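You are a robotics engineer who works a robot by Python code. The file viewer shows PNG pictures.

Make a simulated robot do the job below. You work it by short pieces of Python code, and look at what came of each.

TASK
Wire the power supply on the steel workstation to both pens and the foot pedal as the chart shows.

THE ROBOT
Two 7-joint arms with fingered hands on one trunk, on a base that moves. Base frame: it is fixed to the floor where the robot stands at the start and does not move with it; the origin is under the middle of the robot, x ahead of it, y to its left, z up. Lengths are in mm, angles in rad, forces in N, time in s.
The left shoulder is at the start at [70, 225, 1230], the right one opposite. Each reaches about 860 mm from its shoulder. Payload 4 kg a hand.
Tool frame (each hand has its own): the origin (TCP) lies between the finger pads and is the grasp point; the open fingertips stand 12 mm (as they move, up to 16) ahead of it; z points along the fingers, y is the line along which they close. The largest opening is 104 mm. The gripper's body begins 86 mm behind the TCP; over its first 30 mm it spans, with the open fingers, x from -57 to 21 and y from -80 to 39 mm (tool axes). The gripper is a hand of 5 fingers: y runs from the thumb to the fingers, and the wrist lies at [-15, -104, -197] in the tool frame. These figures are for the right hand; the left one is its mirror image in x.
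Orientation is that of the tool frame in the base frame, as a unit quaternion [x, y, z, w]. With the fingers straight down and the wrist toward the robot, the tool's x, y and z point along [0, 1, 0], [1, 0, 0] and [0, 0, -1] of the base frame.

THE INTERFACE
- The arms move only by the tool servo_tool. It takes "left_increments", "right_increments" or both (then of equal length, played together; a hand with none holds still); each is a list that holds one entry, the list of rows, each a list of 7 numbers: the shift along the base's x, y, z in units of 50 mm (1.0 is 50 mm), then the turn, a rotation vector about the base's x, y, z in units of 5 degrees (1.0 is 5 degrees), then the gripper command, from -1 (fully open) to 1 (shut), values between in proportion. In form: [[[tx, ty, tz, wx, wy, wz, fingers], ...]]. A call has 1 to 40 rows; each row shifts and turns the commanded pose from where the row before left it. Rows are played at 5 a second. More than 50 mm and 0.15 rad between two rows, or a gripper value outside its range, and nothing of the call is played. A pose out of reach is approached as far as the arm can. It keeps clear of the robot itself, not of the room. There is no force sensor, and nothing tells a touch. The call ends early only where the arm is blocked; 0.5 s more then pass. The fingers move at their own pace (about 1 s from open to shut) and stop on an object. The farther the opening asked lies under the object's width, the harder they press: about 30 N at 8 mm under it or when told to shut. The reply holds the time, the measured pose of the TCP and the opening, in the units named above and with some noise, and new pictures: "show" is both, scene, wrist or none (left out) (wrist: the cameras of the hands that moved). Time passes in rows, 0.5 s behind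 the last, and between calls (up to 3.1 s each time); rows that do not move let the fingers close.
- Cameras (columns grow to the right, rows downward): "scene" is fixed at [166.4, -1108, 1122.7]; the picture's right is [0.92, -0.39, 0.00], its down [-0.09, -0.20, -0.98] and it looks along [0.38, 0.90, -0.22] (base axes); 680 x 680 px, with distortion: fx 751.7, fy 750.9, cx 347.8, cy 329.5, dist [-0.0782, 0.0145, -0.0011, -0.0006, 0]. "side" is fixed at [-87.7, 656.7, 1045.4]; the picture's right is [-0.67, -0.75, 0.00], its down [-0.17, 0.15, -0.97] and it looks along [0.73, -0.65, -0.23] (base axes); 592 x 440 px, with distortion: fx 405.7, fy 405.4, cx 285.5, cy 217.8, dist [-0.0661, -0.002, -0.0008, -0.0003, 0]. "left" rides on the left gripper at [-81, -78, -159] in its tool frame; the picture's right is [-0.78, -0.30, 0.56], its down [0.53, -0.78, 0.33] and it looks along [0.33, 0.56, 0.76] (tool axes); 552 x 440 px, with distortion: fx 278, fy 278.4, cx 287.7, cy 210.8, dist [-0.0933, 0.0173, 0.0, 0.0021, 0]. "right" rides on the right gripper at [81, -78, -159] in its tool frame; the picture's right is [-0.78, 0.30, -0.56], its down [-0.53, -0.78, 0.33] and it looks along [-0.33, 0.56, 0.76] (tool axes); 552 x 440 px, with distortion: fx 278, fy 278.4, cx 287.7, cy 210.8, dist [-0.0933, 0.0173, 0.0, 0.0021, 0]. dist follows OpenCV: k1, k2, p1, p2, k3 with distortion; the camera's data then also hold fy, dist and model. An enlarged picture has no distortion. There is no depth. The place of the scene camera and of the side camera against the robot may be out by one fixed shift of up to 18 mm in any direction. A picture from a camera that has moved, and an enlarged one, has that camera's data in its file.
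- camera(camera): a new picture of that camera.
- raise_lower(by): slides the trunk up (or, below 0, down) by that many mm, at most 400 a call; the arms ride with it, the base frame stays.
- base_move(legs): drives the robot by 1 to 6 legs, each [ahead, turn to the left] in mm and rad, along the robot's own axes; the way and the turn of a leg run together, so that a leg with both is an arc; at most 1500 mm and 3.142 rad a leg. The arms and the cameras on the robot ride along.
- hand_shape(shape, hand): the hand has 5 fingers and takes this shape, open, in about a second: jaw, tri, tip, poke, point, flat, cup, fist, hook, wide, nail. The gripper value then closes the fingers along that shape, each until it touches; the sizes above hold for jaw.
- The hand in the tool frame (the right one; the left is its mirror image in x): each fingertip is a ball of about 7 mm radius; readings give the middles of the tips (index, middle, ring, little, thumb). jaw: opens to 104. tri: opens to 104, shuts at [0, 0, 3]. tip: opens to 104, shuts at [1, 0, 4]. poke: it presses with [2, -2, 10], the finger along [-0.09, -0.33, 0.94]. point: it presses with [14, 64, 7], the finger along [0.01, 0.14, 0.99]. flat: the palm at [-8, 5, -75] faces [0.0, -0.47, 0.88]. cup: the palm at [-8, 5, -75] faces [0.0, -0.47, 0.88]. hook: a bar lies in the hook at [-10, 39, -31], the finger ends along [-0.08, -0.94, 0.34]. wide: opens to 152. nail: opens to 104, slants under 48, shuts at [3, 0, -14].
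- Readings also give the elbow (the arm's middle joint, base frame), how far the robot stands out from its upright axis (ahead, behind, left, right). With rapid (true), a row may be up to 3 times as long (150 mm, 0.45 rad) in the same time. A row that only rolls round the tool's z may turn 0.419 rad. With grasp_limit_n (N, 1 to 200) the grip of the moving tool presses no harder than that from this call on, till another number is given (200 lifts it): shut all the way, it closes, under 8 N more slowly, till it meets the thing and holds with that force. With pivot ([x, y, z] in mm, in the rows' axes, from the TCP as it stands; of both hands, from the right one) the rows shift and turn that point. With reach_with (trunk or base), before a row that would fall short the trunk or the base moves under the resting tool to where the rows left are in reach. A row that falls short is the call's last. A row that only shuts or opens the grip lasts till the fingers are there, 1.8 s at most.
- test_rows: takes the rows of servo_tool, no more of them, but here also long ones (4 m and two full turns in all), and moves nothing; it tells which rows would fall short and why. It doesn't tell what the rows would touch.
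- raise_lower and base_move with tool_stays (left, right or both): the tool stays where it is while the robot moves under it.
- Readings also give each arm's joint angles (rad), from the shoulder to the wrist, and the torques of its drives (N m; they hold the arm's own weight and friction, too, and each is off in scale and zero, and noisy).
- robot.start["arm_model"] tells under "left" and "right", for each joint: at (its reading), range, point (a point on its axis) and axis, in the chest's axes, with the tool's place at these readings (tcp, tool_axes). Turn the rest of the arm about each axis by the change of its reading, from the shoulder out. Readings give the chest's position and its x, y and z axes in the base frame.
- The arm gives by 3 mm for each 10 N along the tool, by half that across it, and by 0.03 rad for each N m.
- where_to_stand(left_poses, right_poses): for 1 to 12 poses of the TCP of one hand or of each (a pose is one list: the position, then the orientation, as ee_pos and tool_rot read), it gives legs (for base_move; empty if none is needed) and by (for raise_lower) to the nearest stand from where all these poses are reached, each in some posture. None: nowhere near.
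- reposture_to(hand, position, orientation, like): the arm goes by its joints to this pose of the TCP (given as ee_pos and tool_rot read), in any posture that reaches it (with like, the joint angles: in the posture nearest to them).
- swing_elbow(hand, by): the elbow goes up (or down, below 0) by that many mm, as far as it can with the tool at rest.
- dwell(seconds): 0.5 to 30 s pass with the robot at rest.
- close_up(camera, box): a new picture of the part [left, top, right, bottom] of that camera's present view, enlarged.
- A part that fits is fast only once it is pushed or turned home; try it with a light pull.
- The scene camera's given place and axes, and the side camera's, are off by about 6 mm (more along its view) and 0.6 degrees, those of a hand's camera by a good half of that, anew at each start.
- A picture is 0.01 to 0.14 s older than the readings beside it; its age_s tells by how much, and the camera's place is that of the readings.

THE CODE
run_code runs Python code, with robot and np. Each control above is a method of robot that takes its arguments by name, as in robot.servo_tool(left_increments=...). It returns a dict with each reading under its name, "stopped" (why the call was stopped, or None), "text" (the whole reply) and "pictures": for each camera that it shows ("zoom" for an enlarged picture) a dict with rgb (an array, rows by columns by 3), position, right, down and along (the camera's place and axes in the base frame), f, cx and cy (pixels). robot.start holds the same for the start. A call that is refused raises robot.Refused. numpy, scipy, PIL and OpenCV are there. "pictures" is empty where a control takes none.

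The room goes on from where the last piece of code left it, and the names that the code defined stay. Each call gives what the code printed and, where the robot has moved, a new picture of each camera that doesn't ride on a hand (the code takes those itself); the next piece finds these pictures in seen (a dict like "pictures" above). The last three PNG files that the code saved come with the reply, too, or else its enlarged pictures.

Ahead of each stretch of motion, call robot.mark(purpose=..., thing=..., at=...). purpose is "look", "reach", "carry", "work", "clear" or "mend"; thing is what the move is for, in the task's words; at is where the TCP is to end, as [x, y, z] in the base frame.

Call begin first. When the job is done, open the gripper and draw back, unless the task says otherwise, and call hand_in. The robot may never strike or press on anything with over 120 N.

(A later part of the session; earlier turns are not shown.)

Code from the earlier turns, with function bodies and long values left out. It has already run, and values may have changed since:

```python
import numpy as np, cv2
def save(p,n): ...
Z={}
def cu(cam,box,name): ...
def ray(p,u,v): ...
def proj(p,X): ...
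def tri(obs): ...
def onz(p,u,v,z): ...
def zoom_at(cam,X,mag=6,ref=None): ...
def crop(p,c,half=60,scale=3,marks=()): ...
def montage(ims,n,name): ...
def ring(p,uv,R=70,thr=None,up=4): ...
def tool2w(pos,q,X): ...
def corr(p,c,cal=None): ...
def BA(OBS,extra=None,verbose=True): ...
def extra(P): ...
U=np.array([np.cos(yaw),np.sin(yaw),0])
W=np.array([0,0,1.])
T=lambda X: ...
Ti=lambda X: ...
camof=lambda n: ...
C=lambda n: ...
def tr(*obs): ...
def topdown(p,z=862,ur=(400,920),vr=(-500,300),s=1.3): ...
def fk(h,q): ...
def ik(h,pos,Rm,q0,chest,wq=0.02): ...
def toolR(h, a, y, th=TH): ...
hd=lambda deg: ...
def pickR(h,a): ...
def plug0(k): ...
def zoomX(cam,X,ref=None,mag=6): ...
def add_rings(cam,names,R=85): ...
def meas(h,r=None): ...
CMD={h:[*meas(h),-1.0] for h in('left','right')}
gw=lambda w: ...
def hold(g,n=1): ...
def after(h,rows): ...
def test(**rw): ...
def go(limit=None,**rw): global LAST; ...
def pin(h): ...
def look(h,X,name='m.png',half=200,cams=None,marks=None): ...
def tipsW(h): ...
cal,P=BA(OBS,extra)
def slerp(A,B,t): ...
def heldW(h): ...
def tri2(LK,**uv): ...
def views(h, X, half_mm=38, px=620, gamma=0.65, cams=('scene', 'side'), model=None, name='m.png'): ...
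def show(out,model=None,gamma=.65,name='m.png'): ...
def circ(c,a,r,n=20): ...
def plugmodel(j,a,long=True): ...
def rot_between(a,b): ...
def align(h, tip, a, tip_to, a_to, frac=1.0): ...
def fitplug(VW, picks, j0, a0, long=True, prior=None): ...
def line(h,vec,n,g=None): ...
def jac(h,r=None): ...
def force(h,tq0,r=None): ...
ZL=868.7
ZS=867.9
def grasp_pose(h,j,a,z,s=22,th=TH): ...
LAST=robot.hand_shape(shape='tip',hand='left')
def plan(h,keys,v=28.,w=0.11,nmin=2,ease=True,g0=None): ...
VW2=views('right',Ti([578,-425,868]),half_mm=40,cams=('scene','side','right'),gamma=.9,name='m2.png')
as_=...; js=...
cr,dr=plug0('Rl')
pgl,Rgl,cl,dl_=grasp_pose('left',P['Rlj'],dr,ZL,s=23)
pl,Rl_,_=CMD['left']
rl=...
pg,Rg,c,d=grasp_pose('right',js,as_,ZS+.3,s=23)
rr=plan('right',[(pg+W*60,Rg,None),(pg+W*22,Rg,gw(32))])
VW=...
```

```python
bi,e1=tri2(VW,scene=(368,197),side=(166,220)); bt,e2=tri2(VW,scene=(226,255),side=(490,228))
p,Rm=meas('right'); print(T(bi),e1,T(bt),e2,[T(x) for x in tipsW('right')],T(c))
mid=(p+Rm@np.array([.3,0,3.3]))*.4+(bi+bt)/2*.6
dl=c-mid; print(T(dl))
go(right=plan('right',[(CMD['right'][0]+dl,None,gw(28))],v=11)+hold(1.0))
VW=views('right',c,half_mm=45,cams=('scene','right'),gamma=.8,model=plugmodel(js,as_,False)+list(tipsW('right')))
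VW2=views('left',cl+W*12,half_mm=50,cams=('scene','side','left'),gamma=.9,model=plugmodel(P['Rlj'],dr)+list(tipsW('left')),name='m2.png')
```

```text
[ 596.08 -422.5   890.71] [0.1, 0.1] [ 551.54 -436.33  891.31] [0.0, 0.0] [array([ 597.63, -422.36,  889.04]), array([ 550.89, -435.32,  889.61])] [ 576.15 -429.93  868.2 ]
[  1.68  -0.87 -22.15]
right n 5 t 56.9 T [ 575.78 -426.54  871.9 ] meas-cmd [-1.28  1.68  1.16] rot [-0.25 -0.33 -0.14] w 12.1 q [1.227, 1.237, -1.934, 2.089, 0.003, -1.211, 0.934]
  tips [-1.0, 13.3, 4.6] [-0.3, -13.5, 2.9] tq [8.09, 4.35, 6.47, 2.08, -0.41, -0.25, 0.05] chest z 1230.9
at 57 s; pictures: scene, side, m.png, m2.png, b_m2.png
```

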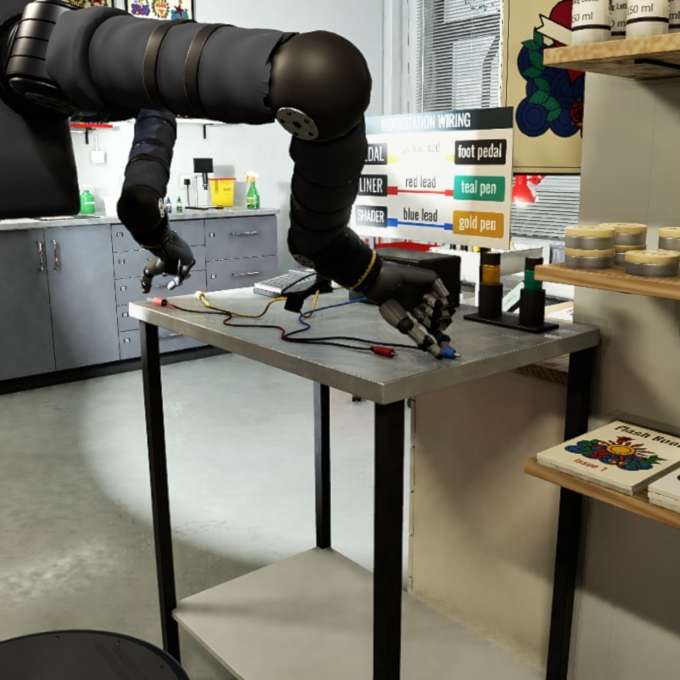

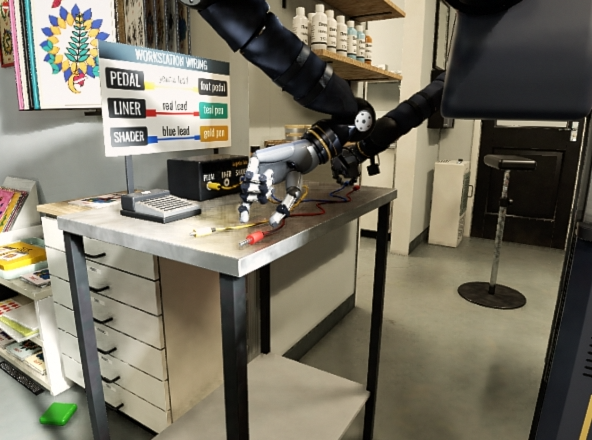

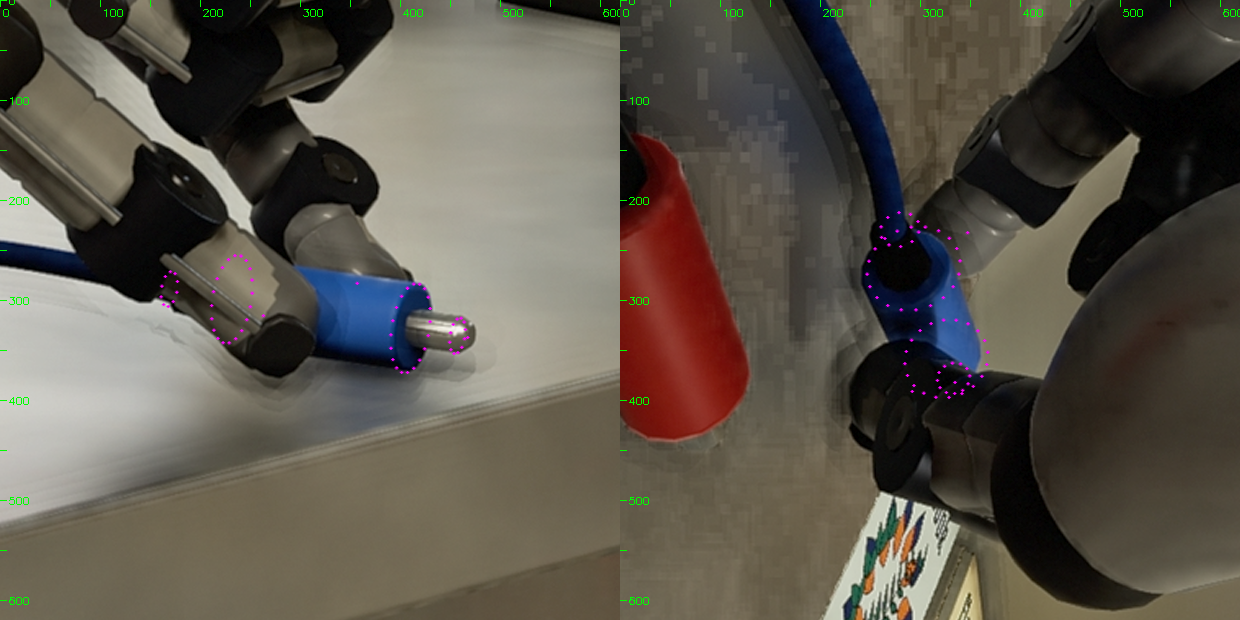

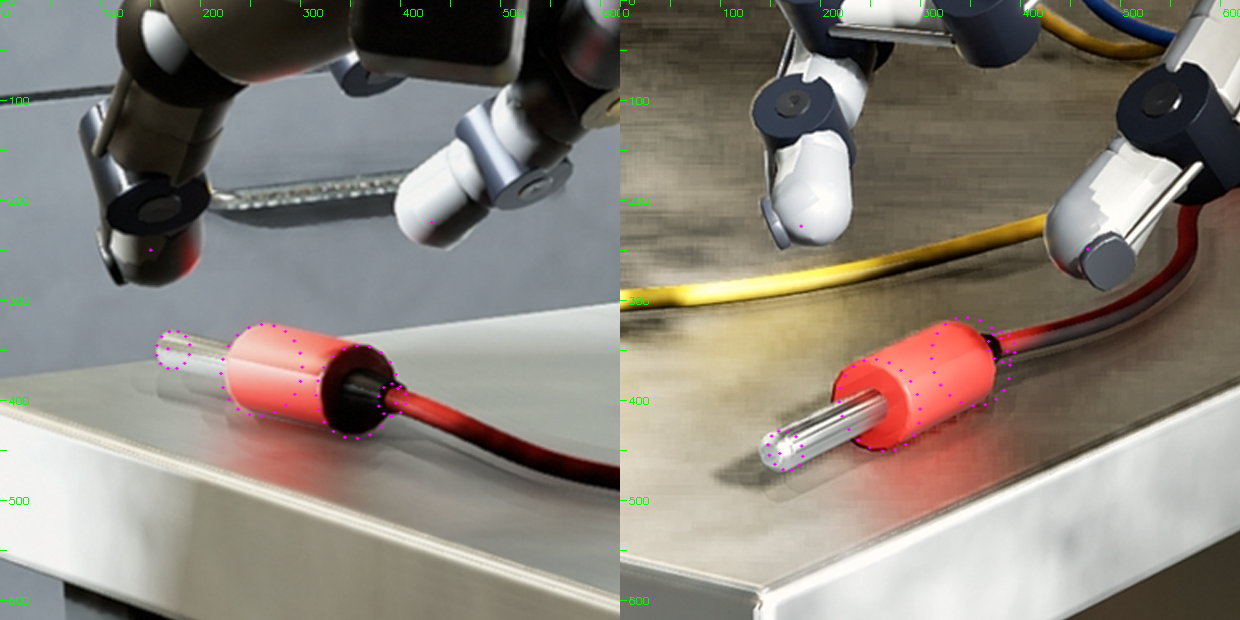

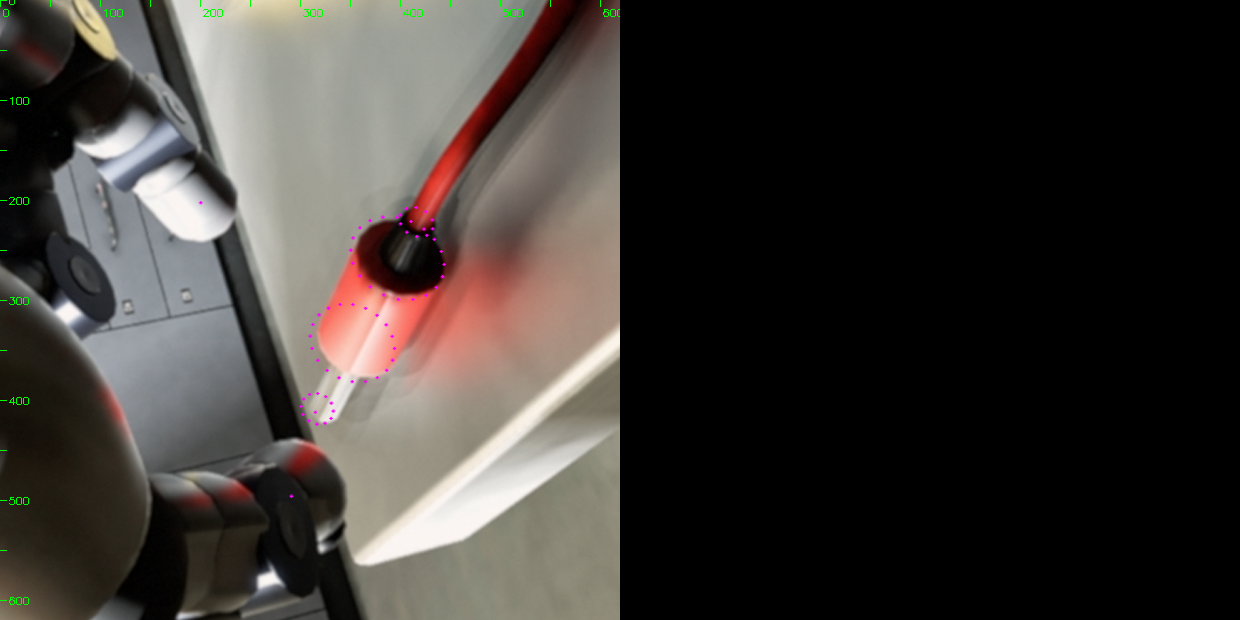

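```python
p,Rm=meas('right')
HR={'t':Rm.T@(js+48*as_-p+W*.5),'j':Rm.T@(js-p+W*.5)}; print(HR)
bi,e1=tri2(VW2,scene=(436,206),side=(193,205)); bt,e2=tri2(VW2,scene=(153,238),side=(472,234))
p,Rm=meas('left'); mid=(p+Rm@np.array([0,0,3.3]))*.4+(bi+bt)/2*.6
dl=cl+W*.4-mid; print(T(bi),T(bt),T(cl),T(dl))
robot.mark(purpose='reach',thing='red lead, long plug',at=[float(x) for x in pgl])
go(left=plan('left',[(CMD['left'][0]+dl,None,gw(32))],v=12)+hold(1.0))
Ri=toolR('right',-W,hd(-50)); pi=P['gold']+12*W-Ri@HR['t']; print(T(pi))
p0,Rg,_=CMD['right']
rows=plan('right',[(p0+W*45,Rg,None),(Ti([665,-380,1000]),slerp(Rg,Ri,.55),None),(pi+W*25-U*25,Ri,None),(pi,Ri,None)],v=22,w=.10)
test(right=rows); print(len(rows))
```

```text
{'t': array([-17.24,  -0.56,  22.83]), 'j': array([ 16.01,  -0.67, -11.79])}
[484.82 172.61 895.12] [433.35 167.52 896.17] [461.6  172.32 868.7 ] [  2.3    1.43 -25.55]
left n 5 t 59.8 T [463.25 170.69 872.2 ] meas-cmd [-0.91 -0.39  0.36] rot [-0.22 -0.11  0.11] w 8.6 q [1.574, 0.136, -2.374, 2.15, 0.974, -1.888, 2.035]
  tips [-1.3, 10.5, 4.4] [3.1, -10.8, 2.0] tq [14.67, 0.43, 4.73, 1.61, -0.19, -0.79, -0.1] chest z 1230.8
[ 815.02 -312.76 1013.84]
every row is in reach
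right fingertips at the last pose, as now bent (base frame): [[879.0, -74.0, 1011.0], [841.0, -109.0, 1049.0], [829.0, -121.0, 1042.0], [822.0, -131.0, 1037.0], [861.0, -64.0, 1012.0]]
26
at 60 s; pictures: scene, side
```

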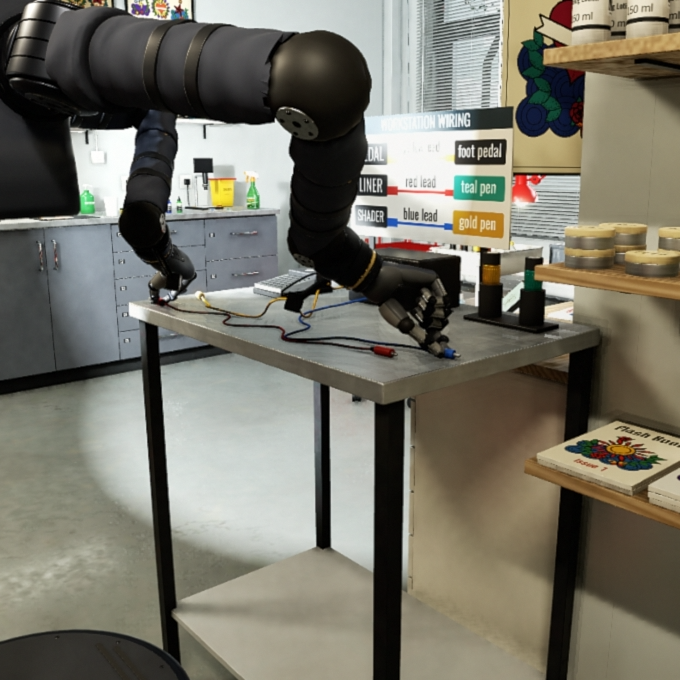

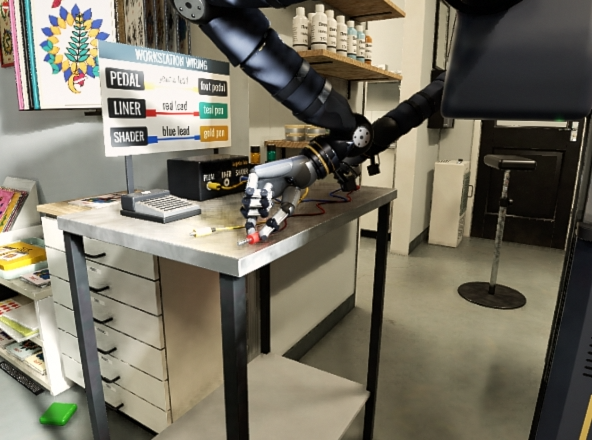

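```python
robot.mark(purpose='carry',thing='blue lead, short plug to the gold pen',at=[float(x) for x in pi-W*21])
go(right=rows)
HELD=HR; j,t=heldW('right'); a=(t-j)/48
VW=views('right',P['gold']+30*W,half_mm=42,cams=('scene','side','right'),gamma=.7,model=plugmodel(j,a,False)+[circ(P['gold'],W,9,24)])
```

```text
right n 26 t 65.4 T [ 814.12 -312.63 1012.6 ] meas-cmd [-0.9   0.13 -1.24] rot [-0.13  0.1   0.18] w 0.0 q [1.293, 0.927, -1.456, 1.564, 0.559, -0.846, 2.15]
  tips [5.2, -14.2, -4.3] [-6.3, 9.5, -4.4] tq [15.85, 3.35, 9.72, 0.99, -0.71, 0.37, -0.07] chest z 1236.1
at 65 s; pictures: scene, side, m.png, b_m.png
```

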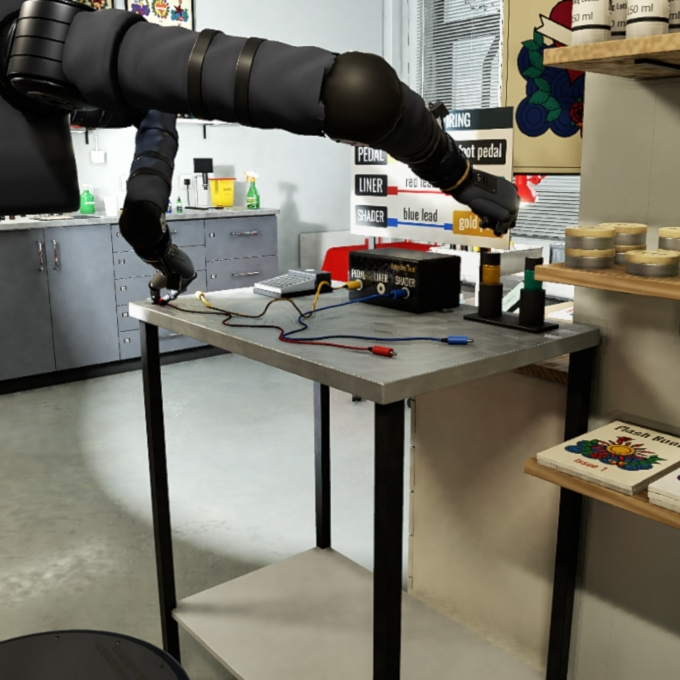

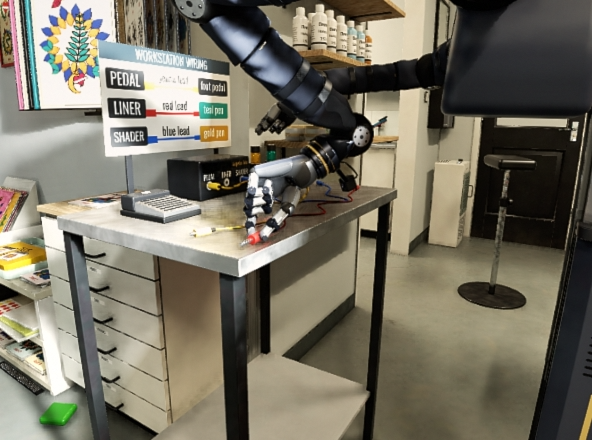

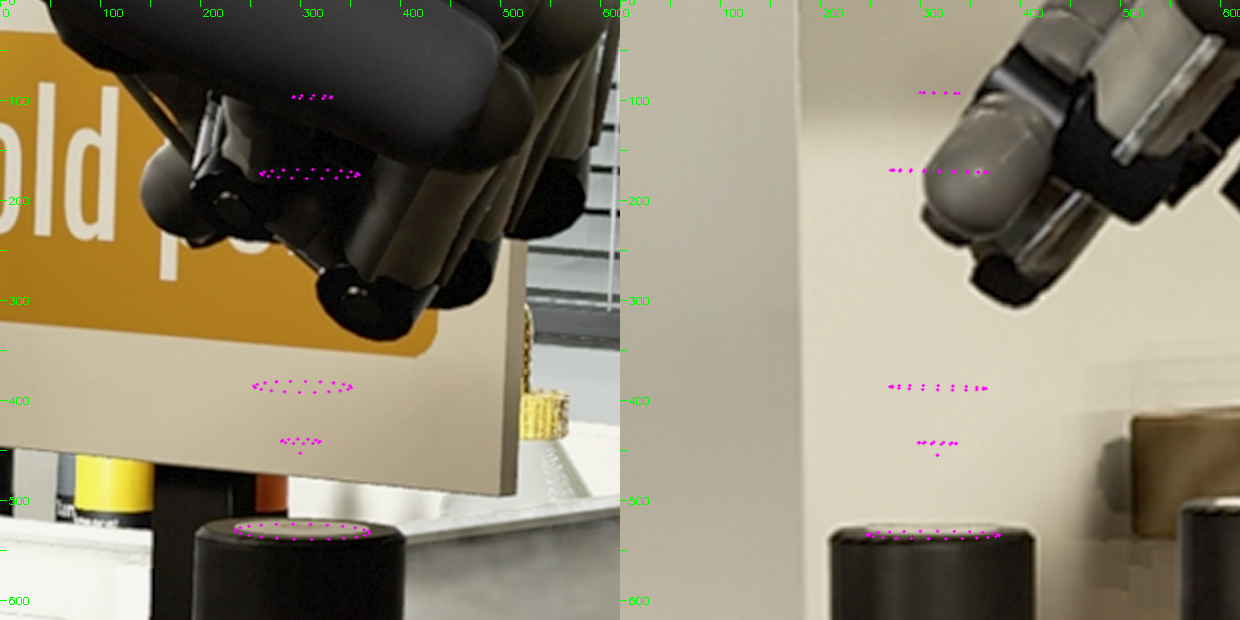

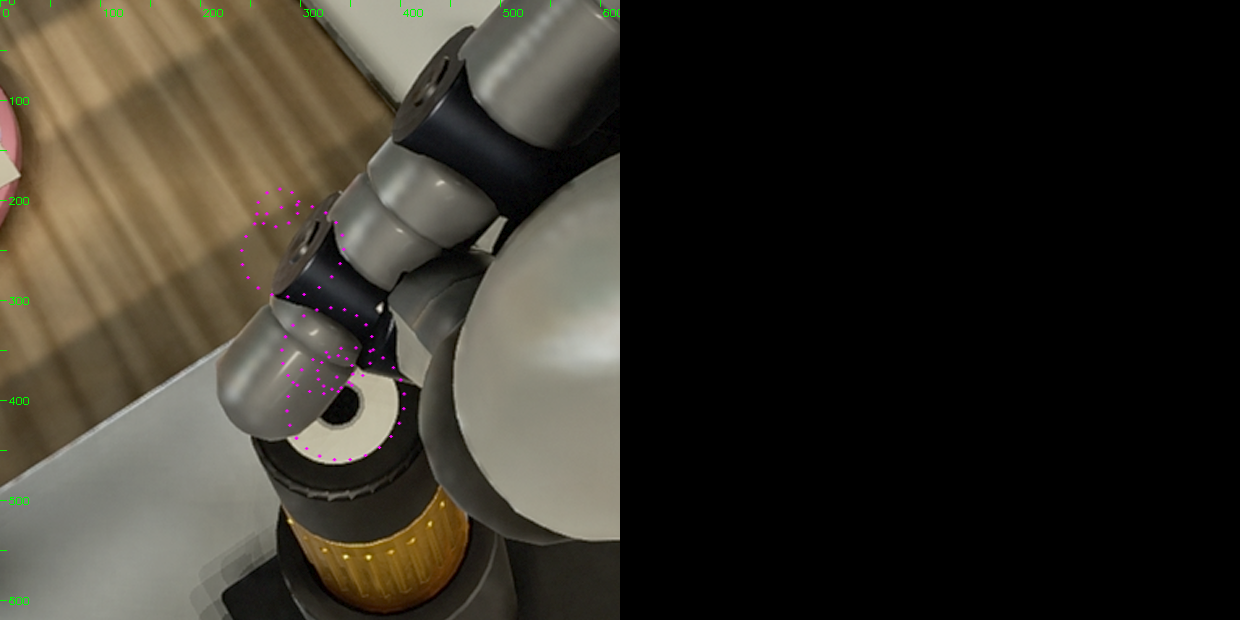

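```python
print(LAST['left_fingertips'],LAST['left_grip_width'],T(meas('left')[0]))
VW2=views('left',cl,half_mm=45,cams=('scene','side','left'),gamma=.8,model=plugmodel(P['Rlj'],dr)+list(tipsW('left')),name='m2.png')
cb=onz(corr(seen['scene'],'scene'),458,341,868); print(T(cb))
VW=views('right',cb,half_mm=45,cams=('scene','side'),gamma=.9)
```

```text
[[-1.5, 10.2, 4.3], [9.4, -1.9, -59.0], [24.9, -3.4, -65.9], [37.1, -5.0, -69.6], [-0.4, -11.1, 1.9]] 7.8 [462.86 170.8  874.  ]
[ 643.15 -396.1   868.  ]
at 65 s; pictures: m2.png, b_m2.png, m.png
```

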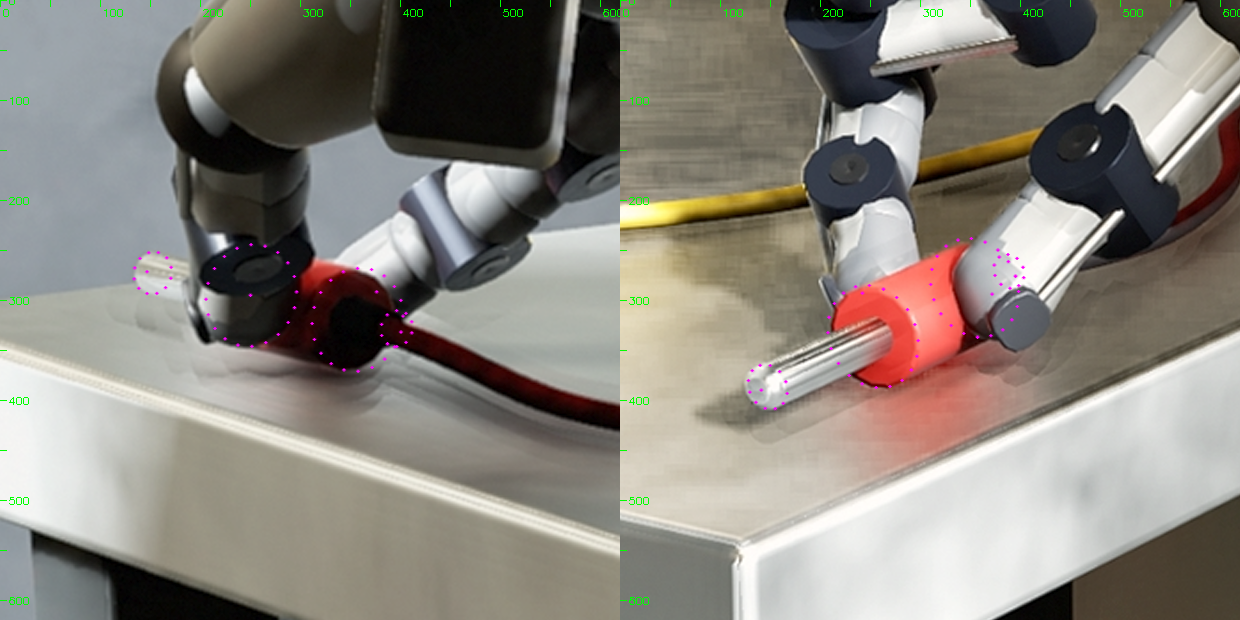

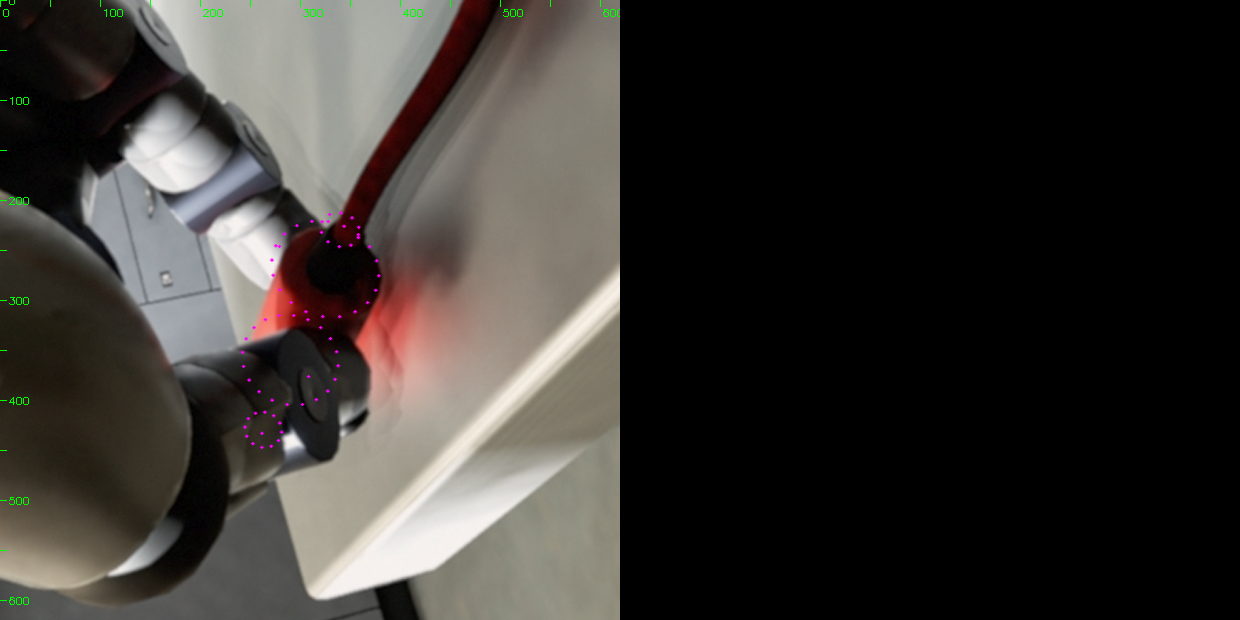

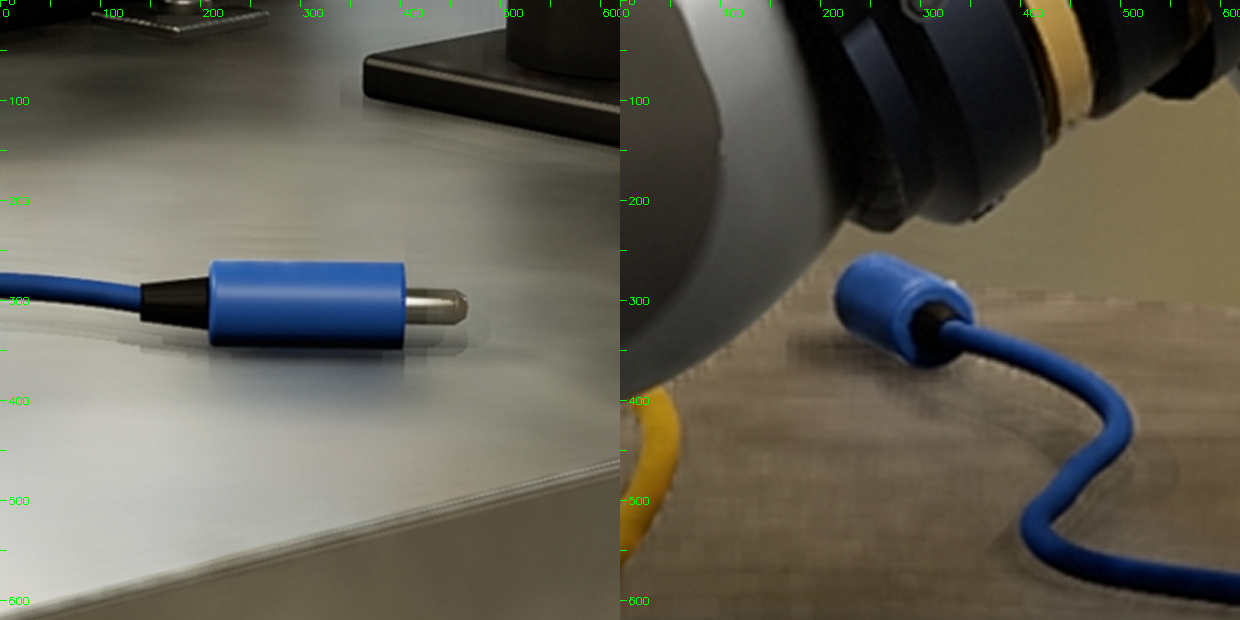

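```python
js,as_=fitplug(VW,[('scene',0,141,302),('scene',10.3,209,304),('scene',39,404,306),('scene',46.4,458,307),('side',0,330,332),('side',10.3,311,321),('side',39,256,296)],cb-24*hd(-48),hd(-48),long=False)
pg,Rg,c,d=grasp_pose('right',js,as_,ZS,s=23)
p0,R0_,_=CMD['right']
rr=plan('right',[(Ti([745,-340,1020]),slerp(R0_,Rg,.3),gw(34)),(pg+W*70,Rg,gw(34)),(pg+W*20,Rg,gw(32))],v=28,w=.11,g0=gw(20))
test(right=rr)
robot.mark(purpose='mend',thing='blue lead, short plug',at=[float(x) for x in pg])
go(limit=12,right=rr,left=hold(1.0))
VW=views('right',c+W*10,half_mm=45,cams=('scene','side','right'),gamma=.8,model=plugmodel(js,as_,False)+list(tipsW('right')))
VW2=views('left',cl,half_mm=35,gamma=.8,model=plugmodel(P['Rlj'],dr)+list(tipsW('left')),name='m2.png')
```

```text
res [[-3.3, -3.3], [-0.2, -3.4], [3.8, -0.3], [1.3, -0.0], [1.4, 2.9], [0.1, 3.5], [0.1, 0.5]]
j [ 629.01 -375.32  868.18] tip [ 662.09 -410.1   867.97] axis [ 0.69 -0.72 -0.  ] deg [ 43.57 -46.43  -0.25]
every row is in reach
right fingertips at the last pose, as now bent (base frame): [[712.0, -202.0, 889.0], [696.0, -176.0, 936.0], [698.0, -182.0, 954.0], [701.0, -186.0, 966.0], [731.0, -185.0, 898.0]]
right n 24 t 70.7 T [ 641.56 -387.81  889.3 ] meas-cmd [-1.45  2.23 -1.29] rot [-0.12 -0.17 -0.09] w 31.0 q [1.304, 1.257, -1.909, 1.974, 0.007, -0.691, 0.632]
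  tips [-0.2, 23.4, 4.1] [0.0, -23.9, 3.9] tq [9.25, 3.84, 8.37, 1.47, -0.68, 0.08, 0.04] chest z 1233.2
left n 24 t 70.7 T [462.73 171.05 873.9 ] meas-cmd [-1.43 -0.03  2.06] rot [-0.13 -0.22  0.17] w 11.0 q [1.571, 0.134, -2.377, 2.147, 0.97, -1.887, 2.033]
  tips [-1.0, 10.0, 4.0] [-1.5, -12.7, 2.0] tq [13.26, 1.01, 3.91, 1.47, -0.25, -0.33, 0.08] chest z 1233.2
at 71 s; pictures: scene, side, m.png, b_m.png, m2.png
```

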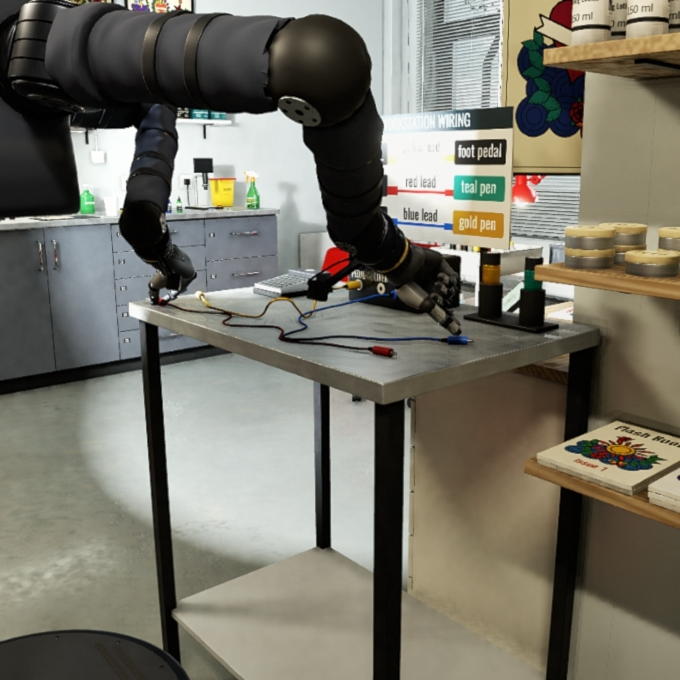

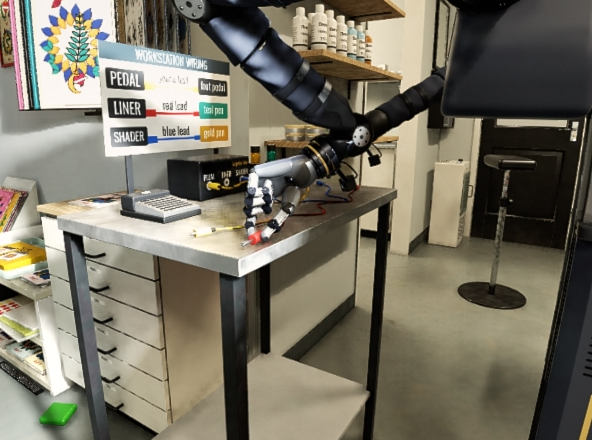

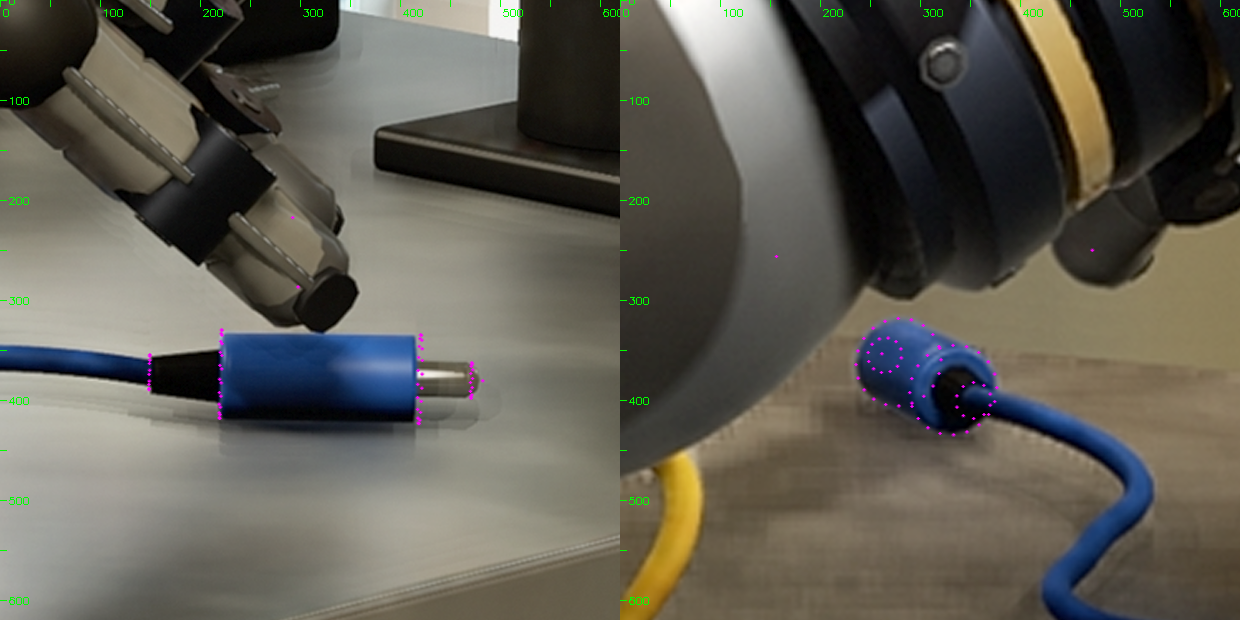

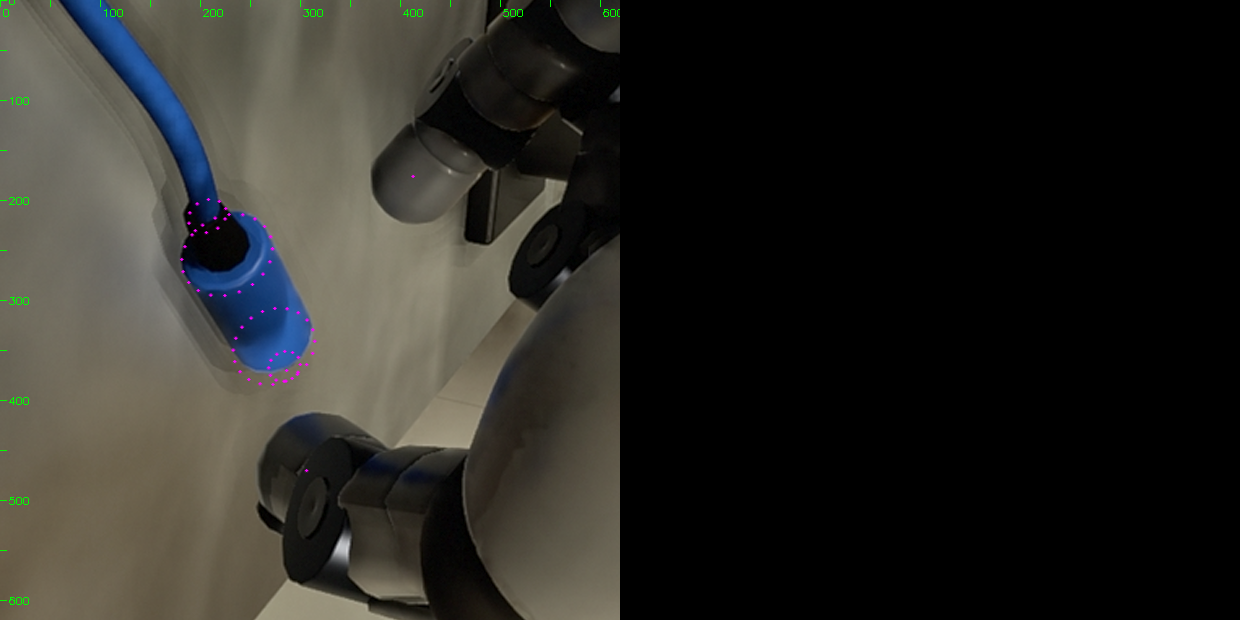

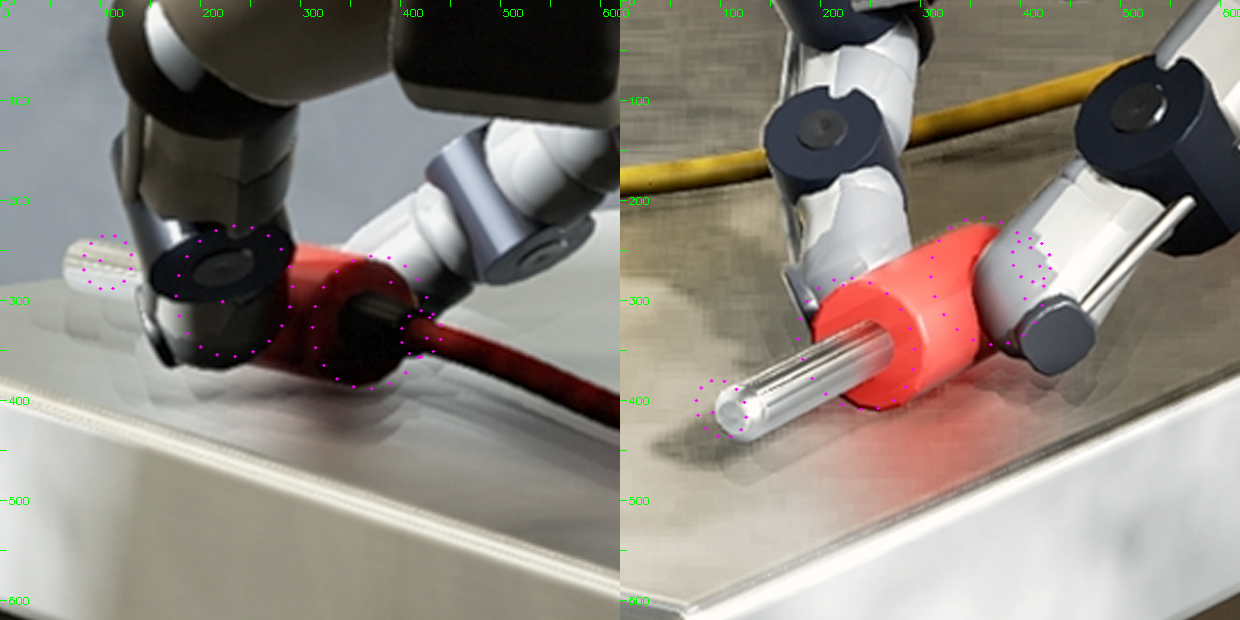

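```python
bt,e2=tri2(VW,scene=(297,277),side=(480,243)); print(T(bt),e2,[T(x) for x in tipsW('right')],T(c))
p,Rm=meas('right'); mid=p+Rm@np.array([0,0,3.8])+W*1.2
c[2]=868.3
dl=c-mid; print(T(dl))
go(right=plan('right',[(CMD['right'][0]+dl,None,gw(26))],v=11)+hold(1.0,3))
p,Rm=meas('right'); HR={'t':Rm.T@(js+48*as_-p),'j':Rm.T@(js-p)}; print(HR)
VW=views('right',c,half_mm=35,cams=('scene','right'),gamma=.7,model=plugmodel(js,as_,False)+list(tipsW('right')))
```

```text
[ 625.22 -406.82  887.83] [0.3, 0.3] [array([ 660.64, -373.92,  886.57]), array([ 626.12, -406.26,  886.54])] [ 644.86 -391.98  867.9 ]
[  1.45  -2.22 -19.52]
right n 7 t 72.9 T [ 643.13 -389.93  871.5 ] meas-cmd [-1.33  2.32  0.44] rot [-0.12 -0.17 -0.09] w 7.6 q [1.307, 1.227, -1.963, 1.932, -0.065, -0.677, 0.714]
  tips [1.6, 12.9, 4.1] [0.8, -11.6, 2.6] tq [9.05, 3.55, 7.27, 1.27, -0.41, -0.03, 0.05] chest z 1230.7
{'t': array([-17.  ,  -0.11,  22.13]), 'j': array([ 16.67,  -0.19, -12.08])}
at 73 s; pictures: scene, side, m.png
```

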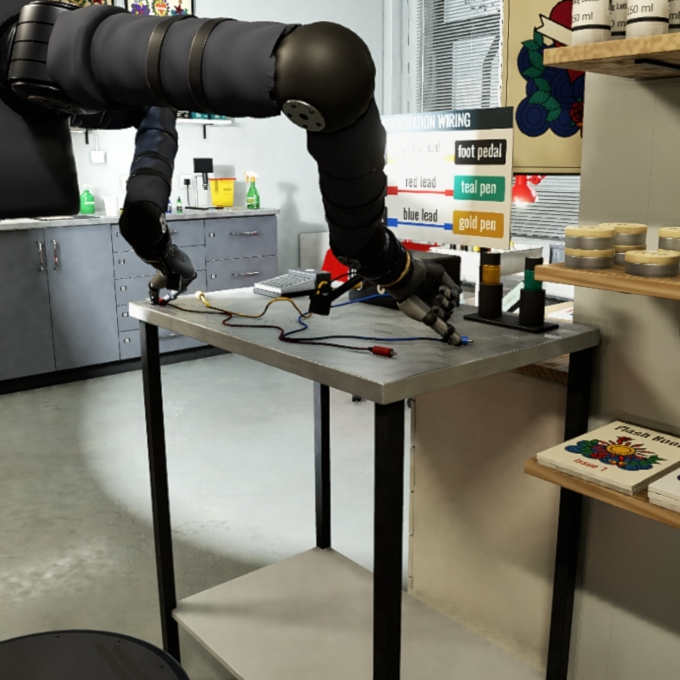

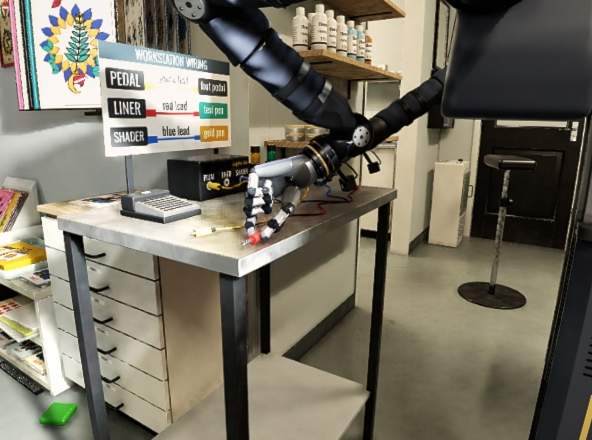

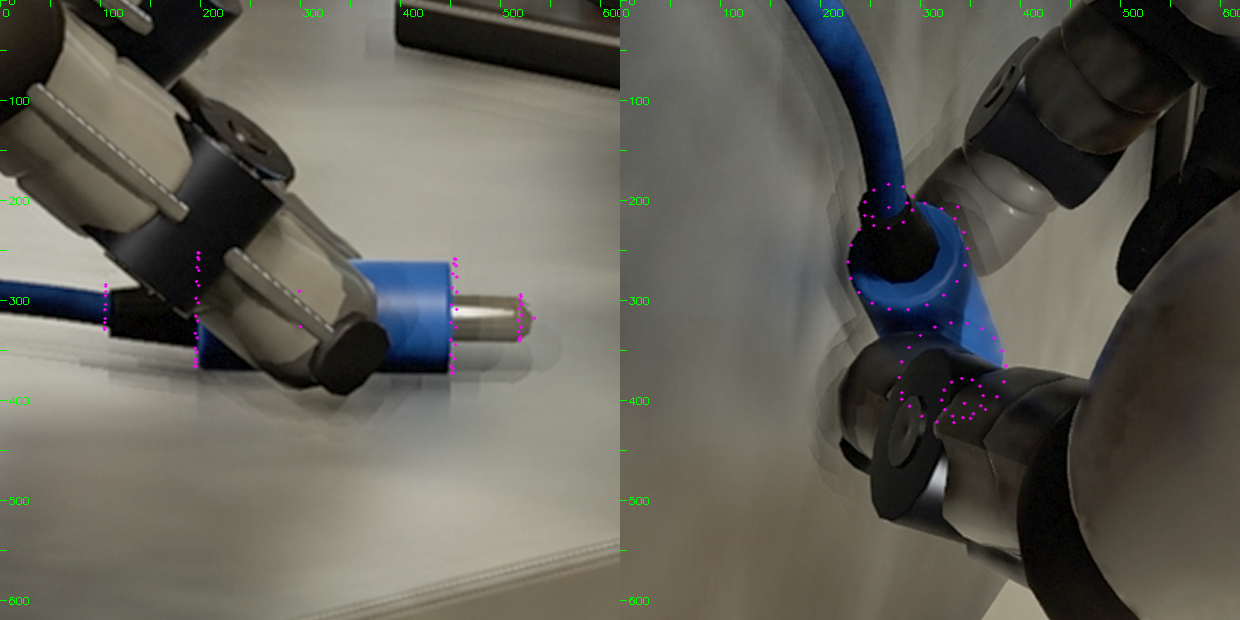

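```python
Ri=toolR('right',-W,hd(-50)); pi=P['gold']+12*W-Ri@HR['t']
robot.mark(purpose='carry',thing='blue lead, short plug to the gold pen',at=[float(x) for x in pi-W*21])
go(right=plan('right',[(CMD['right'][0]+W*40,None,None)],v=14))
HELD=HR; j,t=heldW('right'); a=(t-j)/48
VW=views('right',(j+t)/2,half_mm=35,cams=('scene','right'),gamma=.7,model=plugmodel(j,a,False)+list(tipsW('right')))
```

```text
right n 5 t 74.3 T [ 643.8  -390.13  910.5 ] meas-cmd [-0.66  2.13 -0.56] rot [-0.12 -0.17 -0.09] w 11.8 q [1.401, 1.285, -1.955, 2.007, 0.089, -0.689, 0.572]
  tips [0.4, 9.9, 3.7] [-0.1, -11.7, 2.3] tq [10.15, 2.49, 8.46, 1.34, -0.52, -0.02, -0.03] chest z 1230.7
at 75 s; pictures: scene, side, m.png
```

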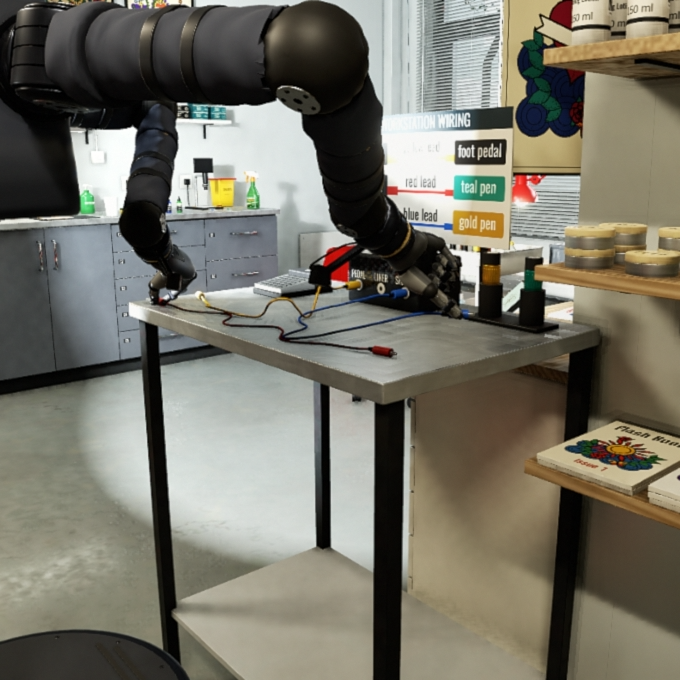

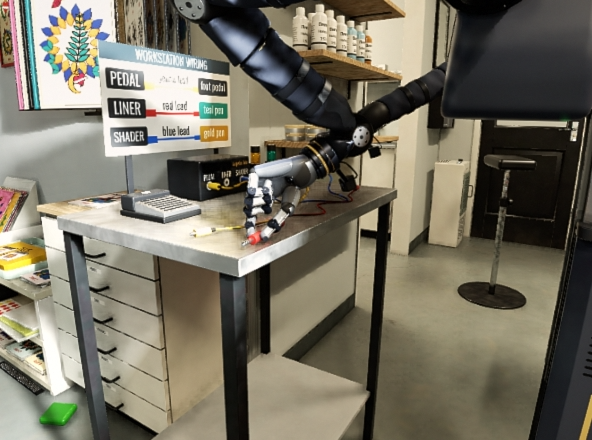

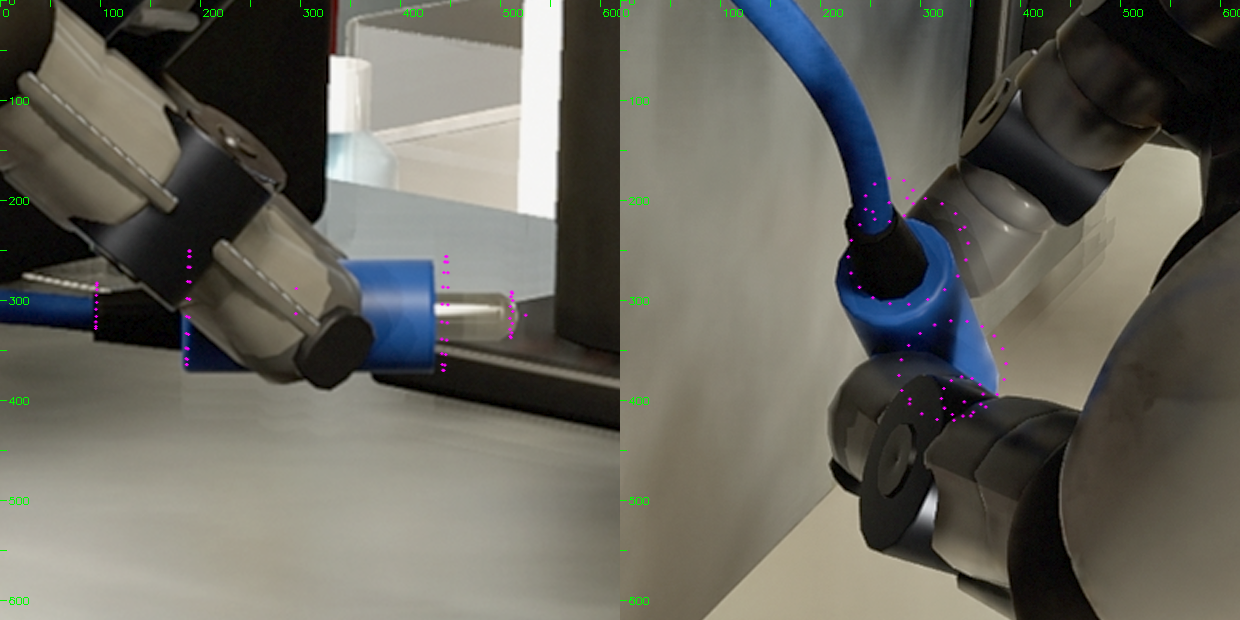

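```python
cu('scene',[255,275,375,360],'s_bend')
cu('side',[280,170,365,225],'d_bend')
p=robot.camera(camera='right')['pictures']['right']; Z['R4']=p; save(p,'r4.png')
print(T(onz(corr(seen['scene'],'scene'),283,338,863)))
```

```text
[ 477.89 -198.45  863.  ]
at 75 s; pictures: s_bend.png, d_bend.png, r4.png
```

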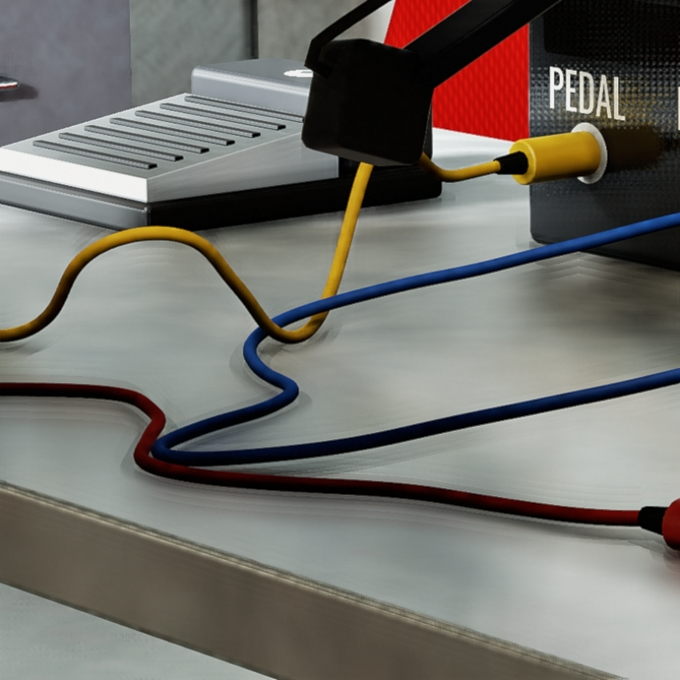

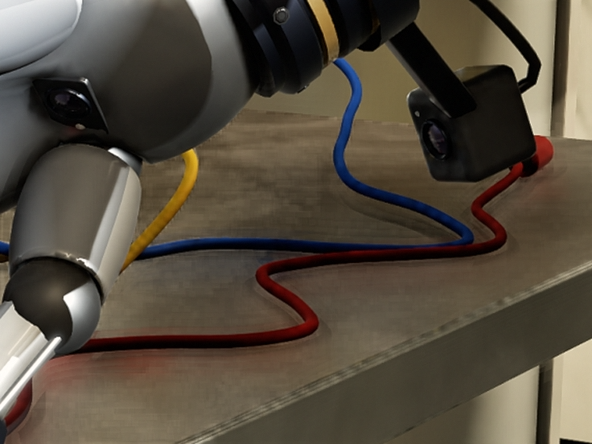

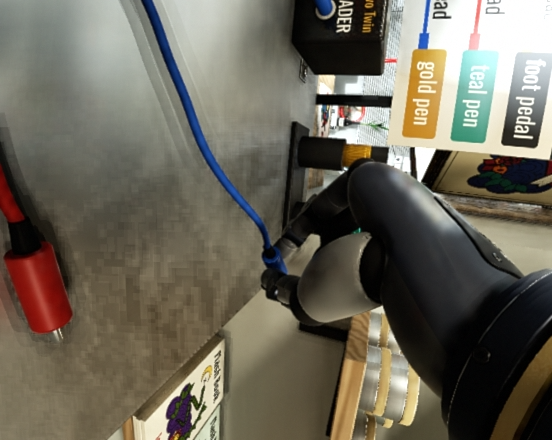

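```python
p0,Rg,_=CMD['right']
rows=plan('right',[(Ti([700,-355,995]),slerp(Rg,Ri,.55),None),(pi+W*22-U*25,Ri,None),(pi,Ri,None)],v=20,w=.09)
n1=len(rows)//2; print(len(rows))
go(right=rows[:n1]); rest=rows[n1:]
j,t=heldW('right'); a=(t-j)/48
VW=views('right',(j+t)/2,half_mm=35,cams=('scene','right'),gamma=.7,model=plugmodel(j,a,False)+list(tipsW('right')))
```

```text
28
right n 14 t 77.7 T [ 698.96 -353.51  992.5 ] meas-cmd [-0.89  1.57 -2.38] rot [-0.15  0.35 -0.12] w 11.8 q [1.377, 1.23, -1.635, 1.939, 0.454, -0.812, 1.382]
  tips [0.4, 9.9, 3.7] [-0.1, -11.7, 2.3] tq [11.77, 2.19, 9.39, 0.76, -0.67, 0.27, -0.06] chest z 1235.6
at 79 s; pictures: scene, side, m.png
```

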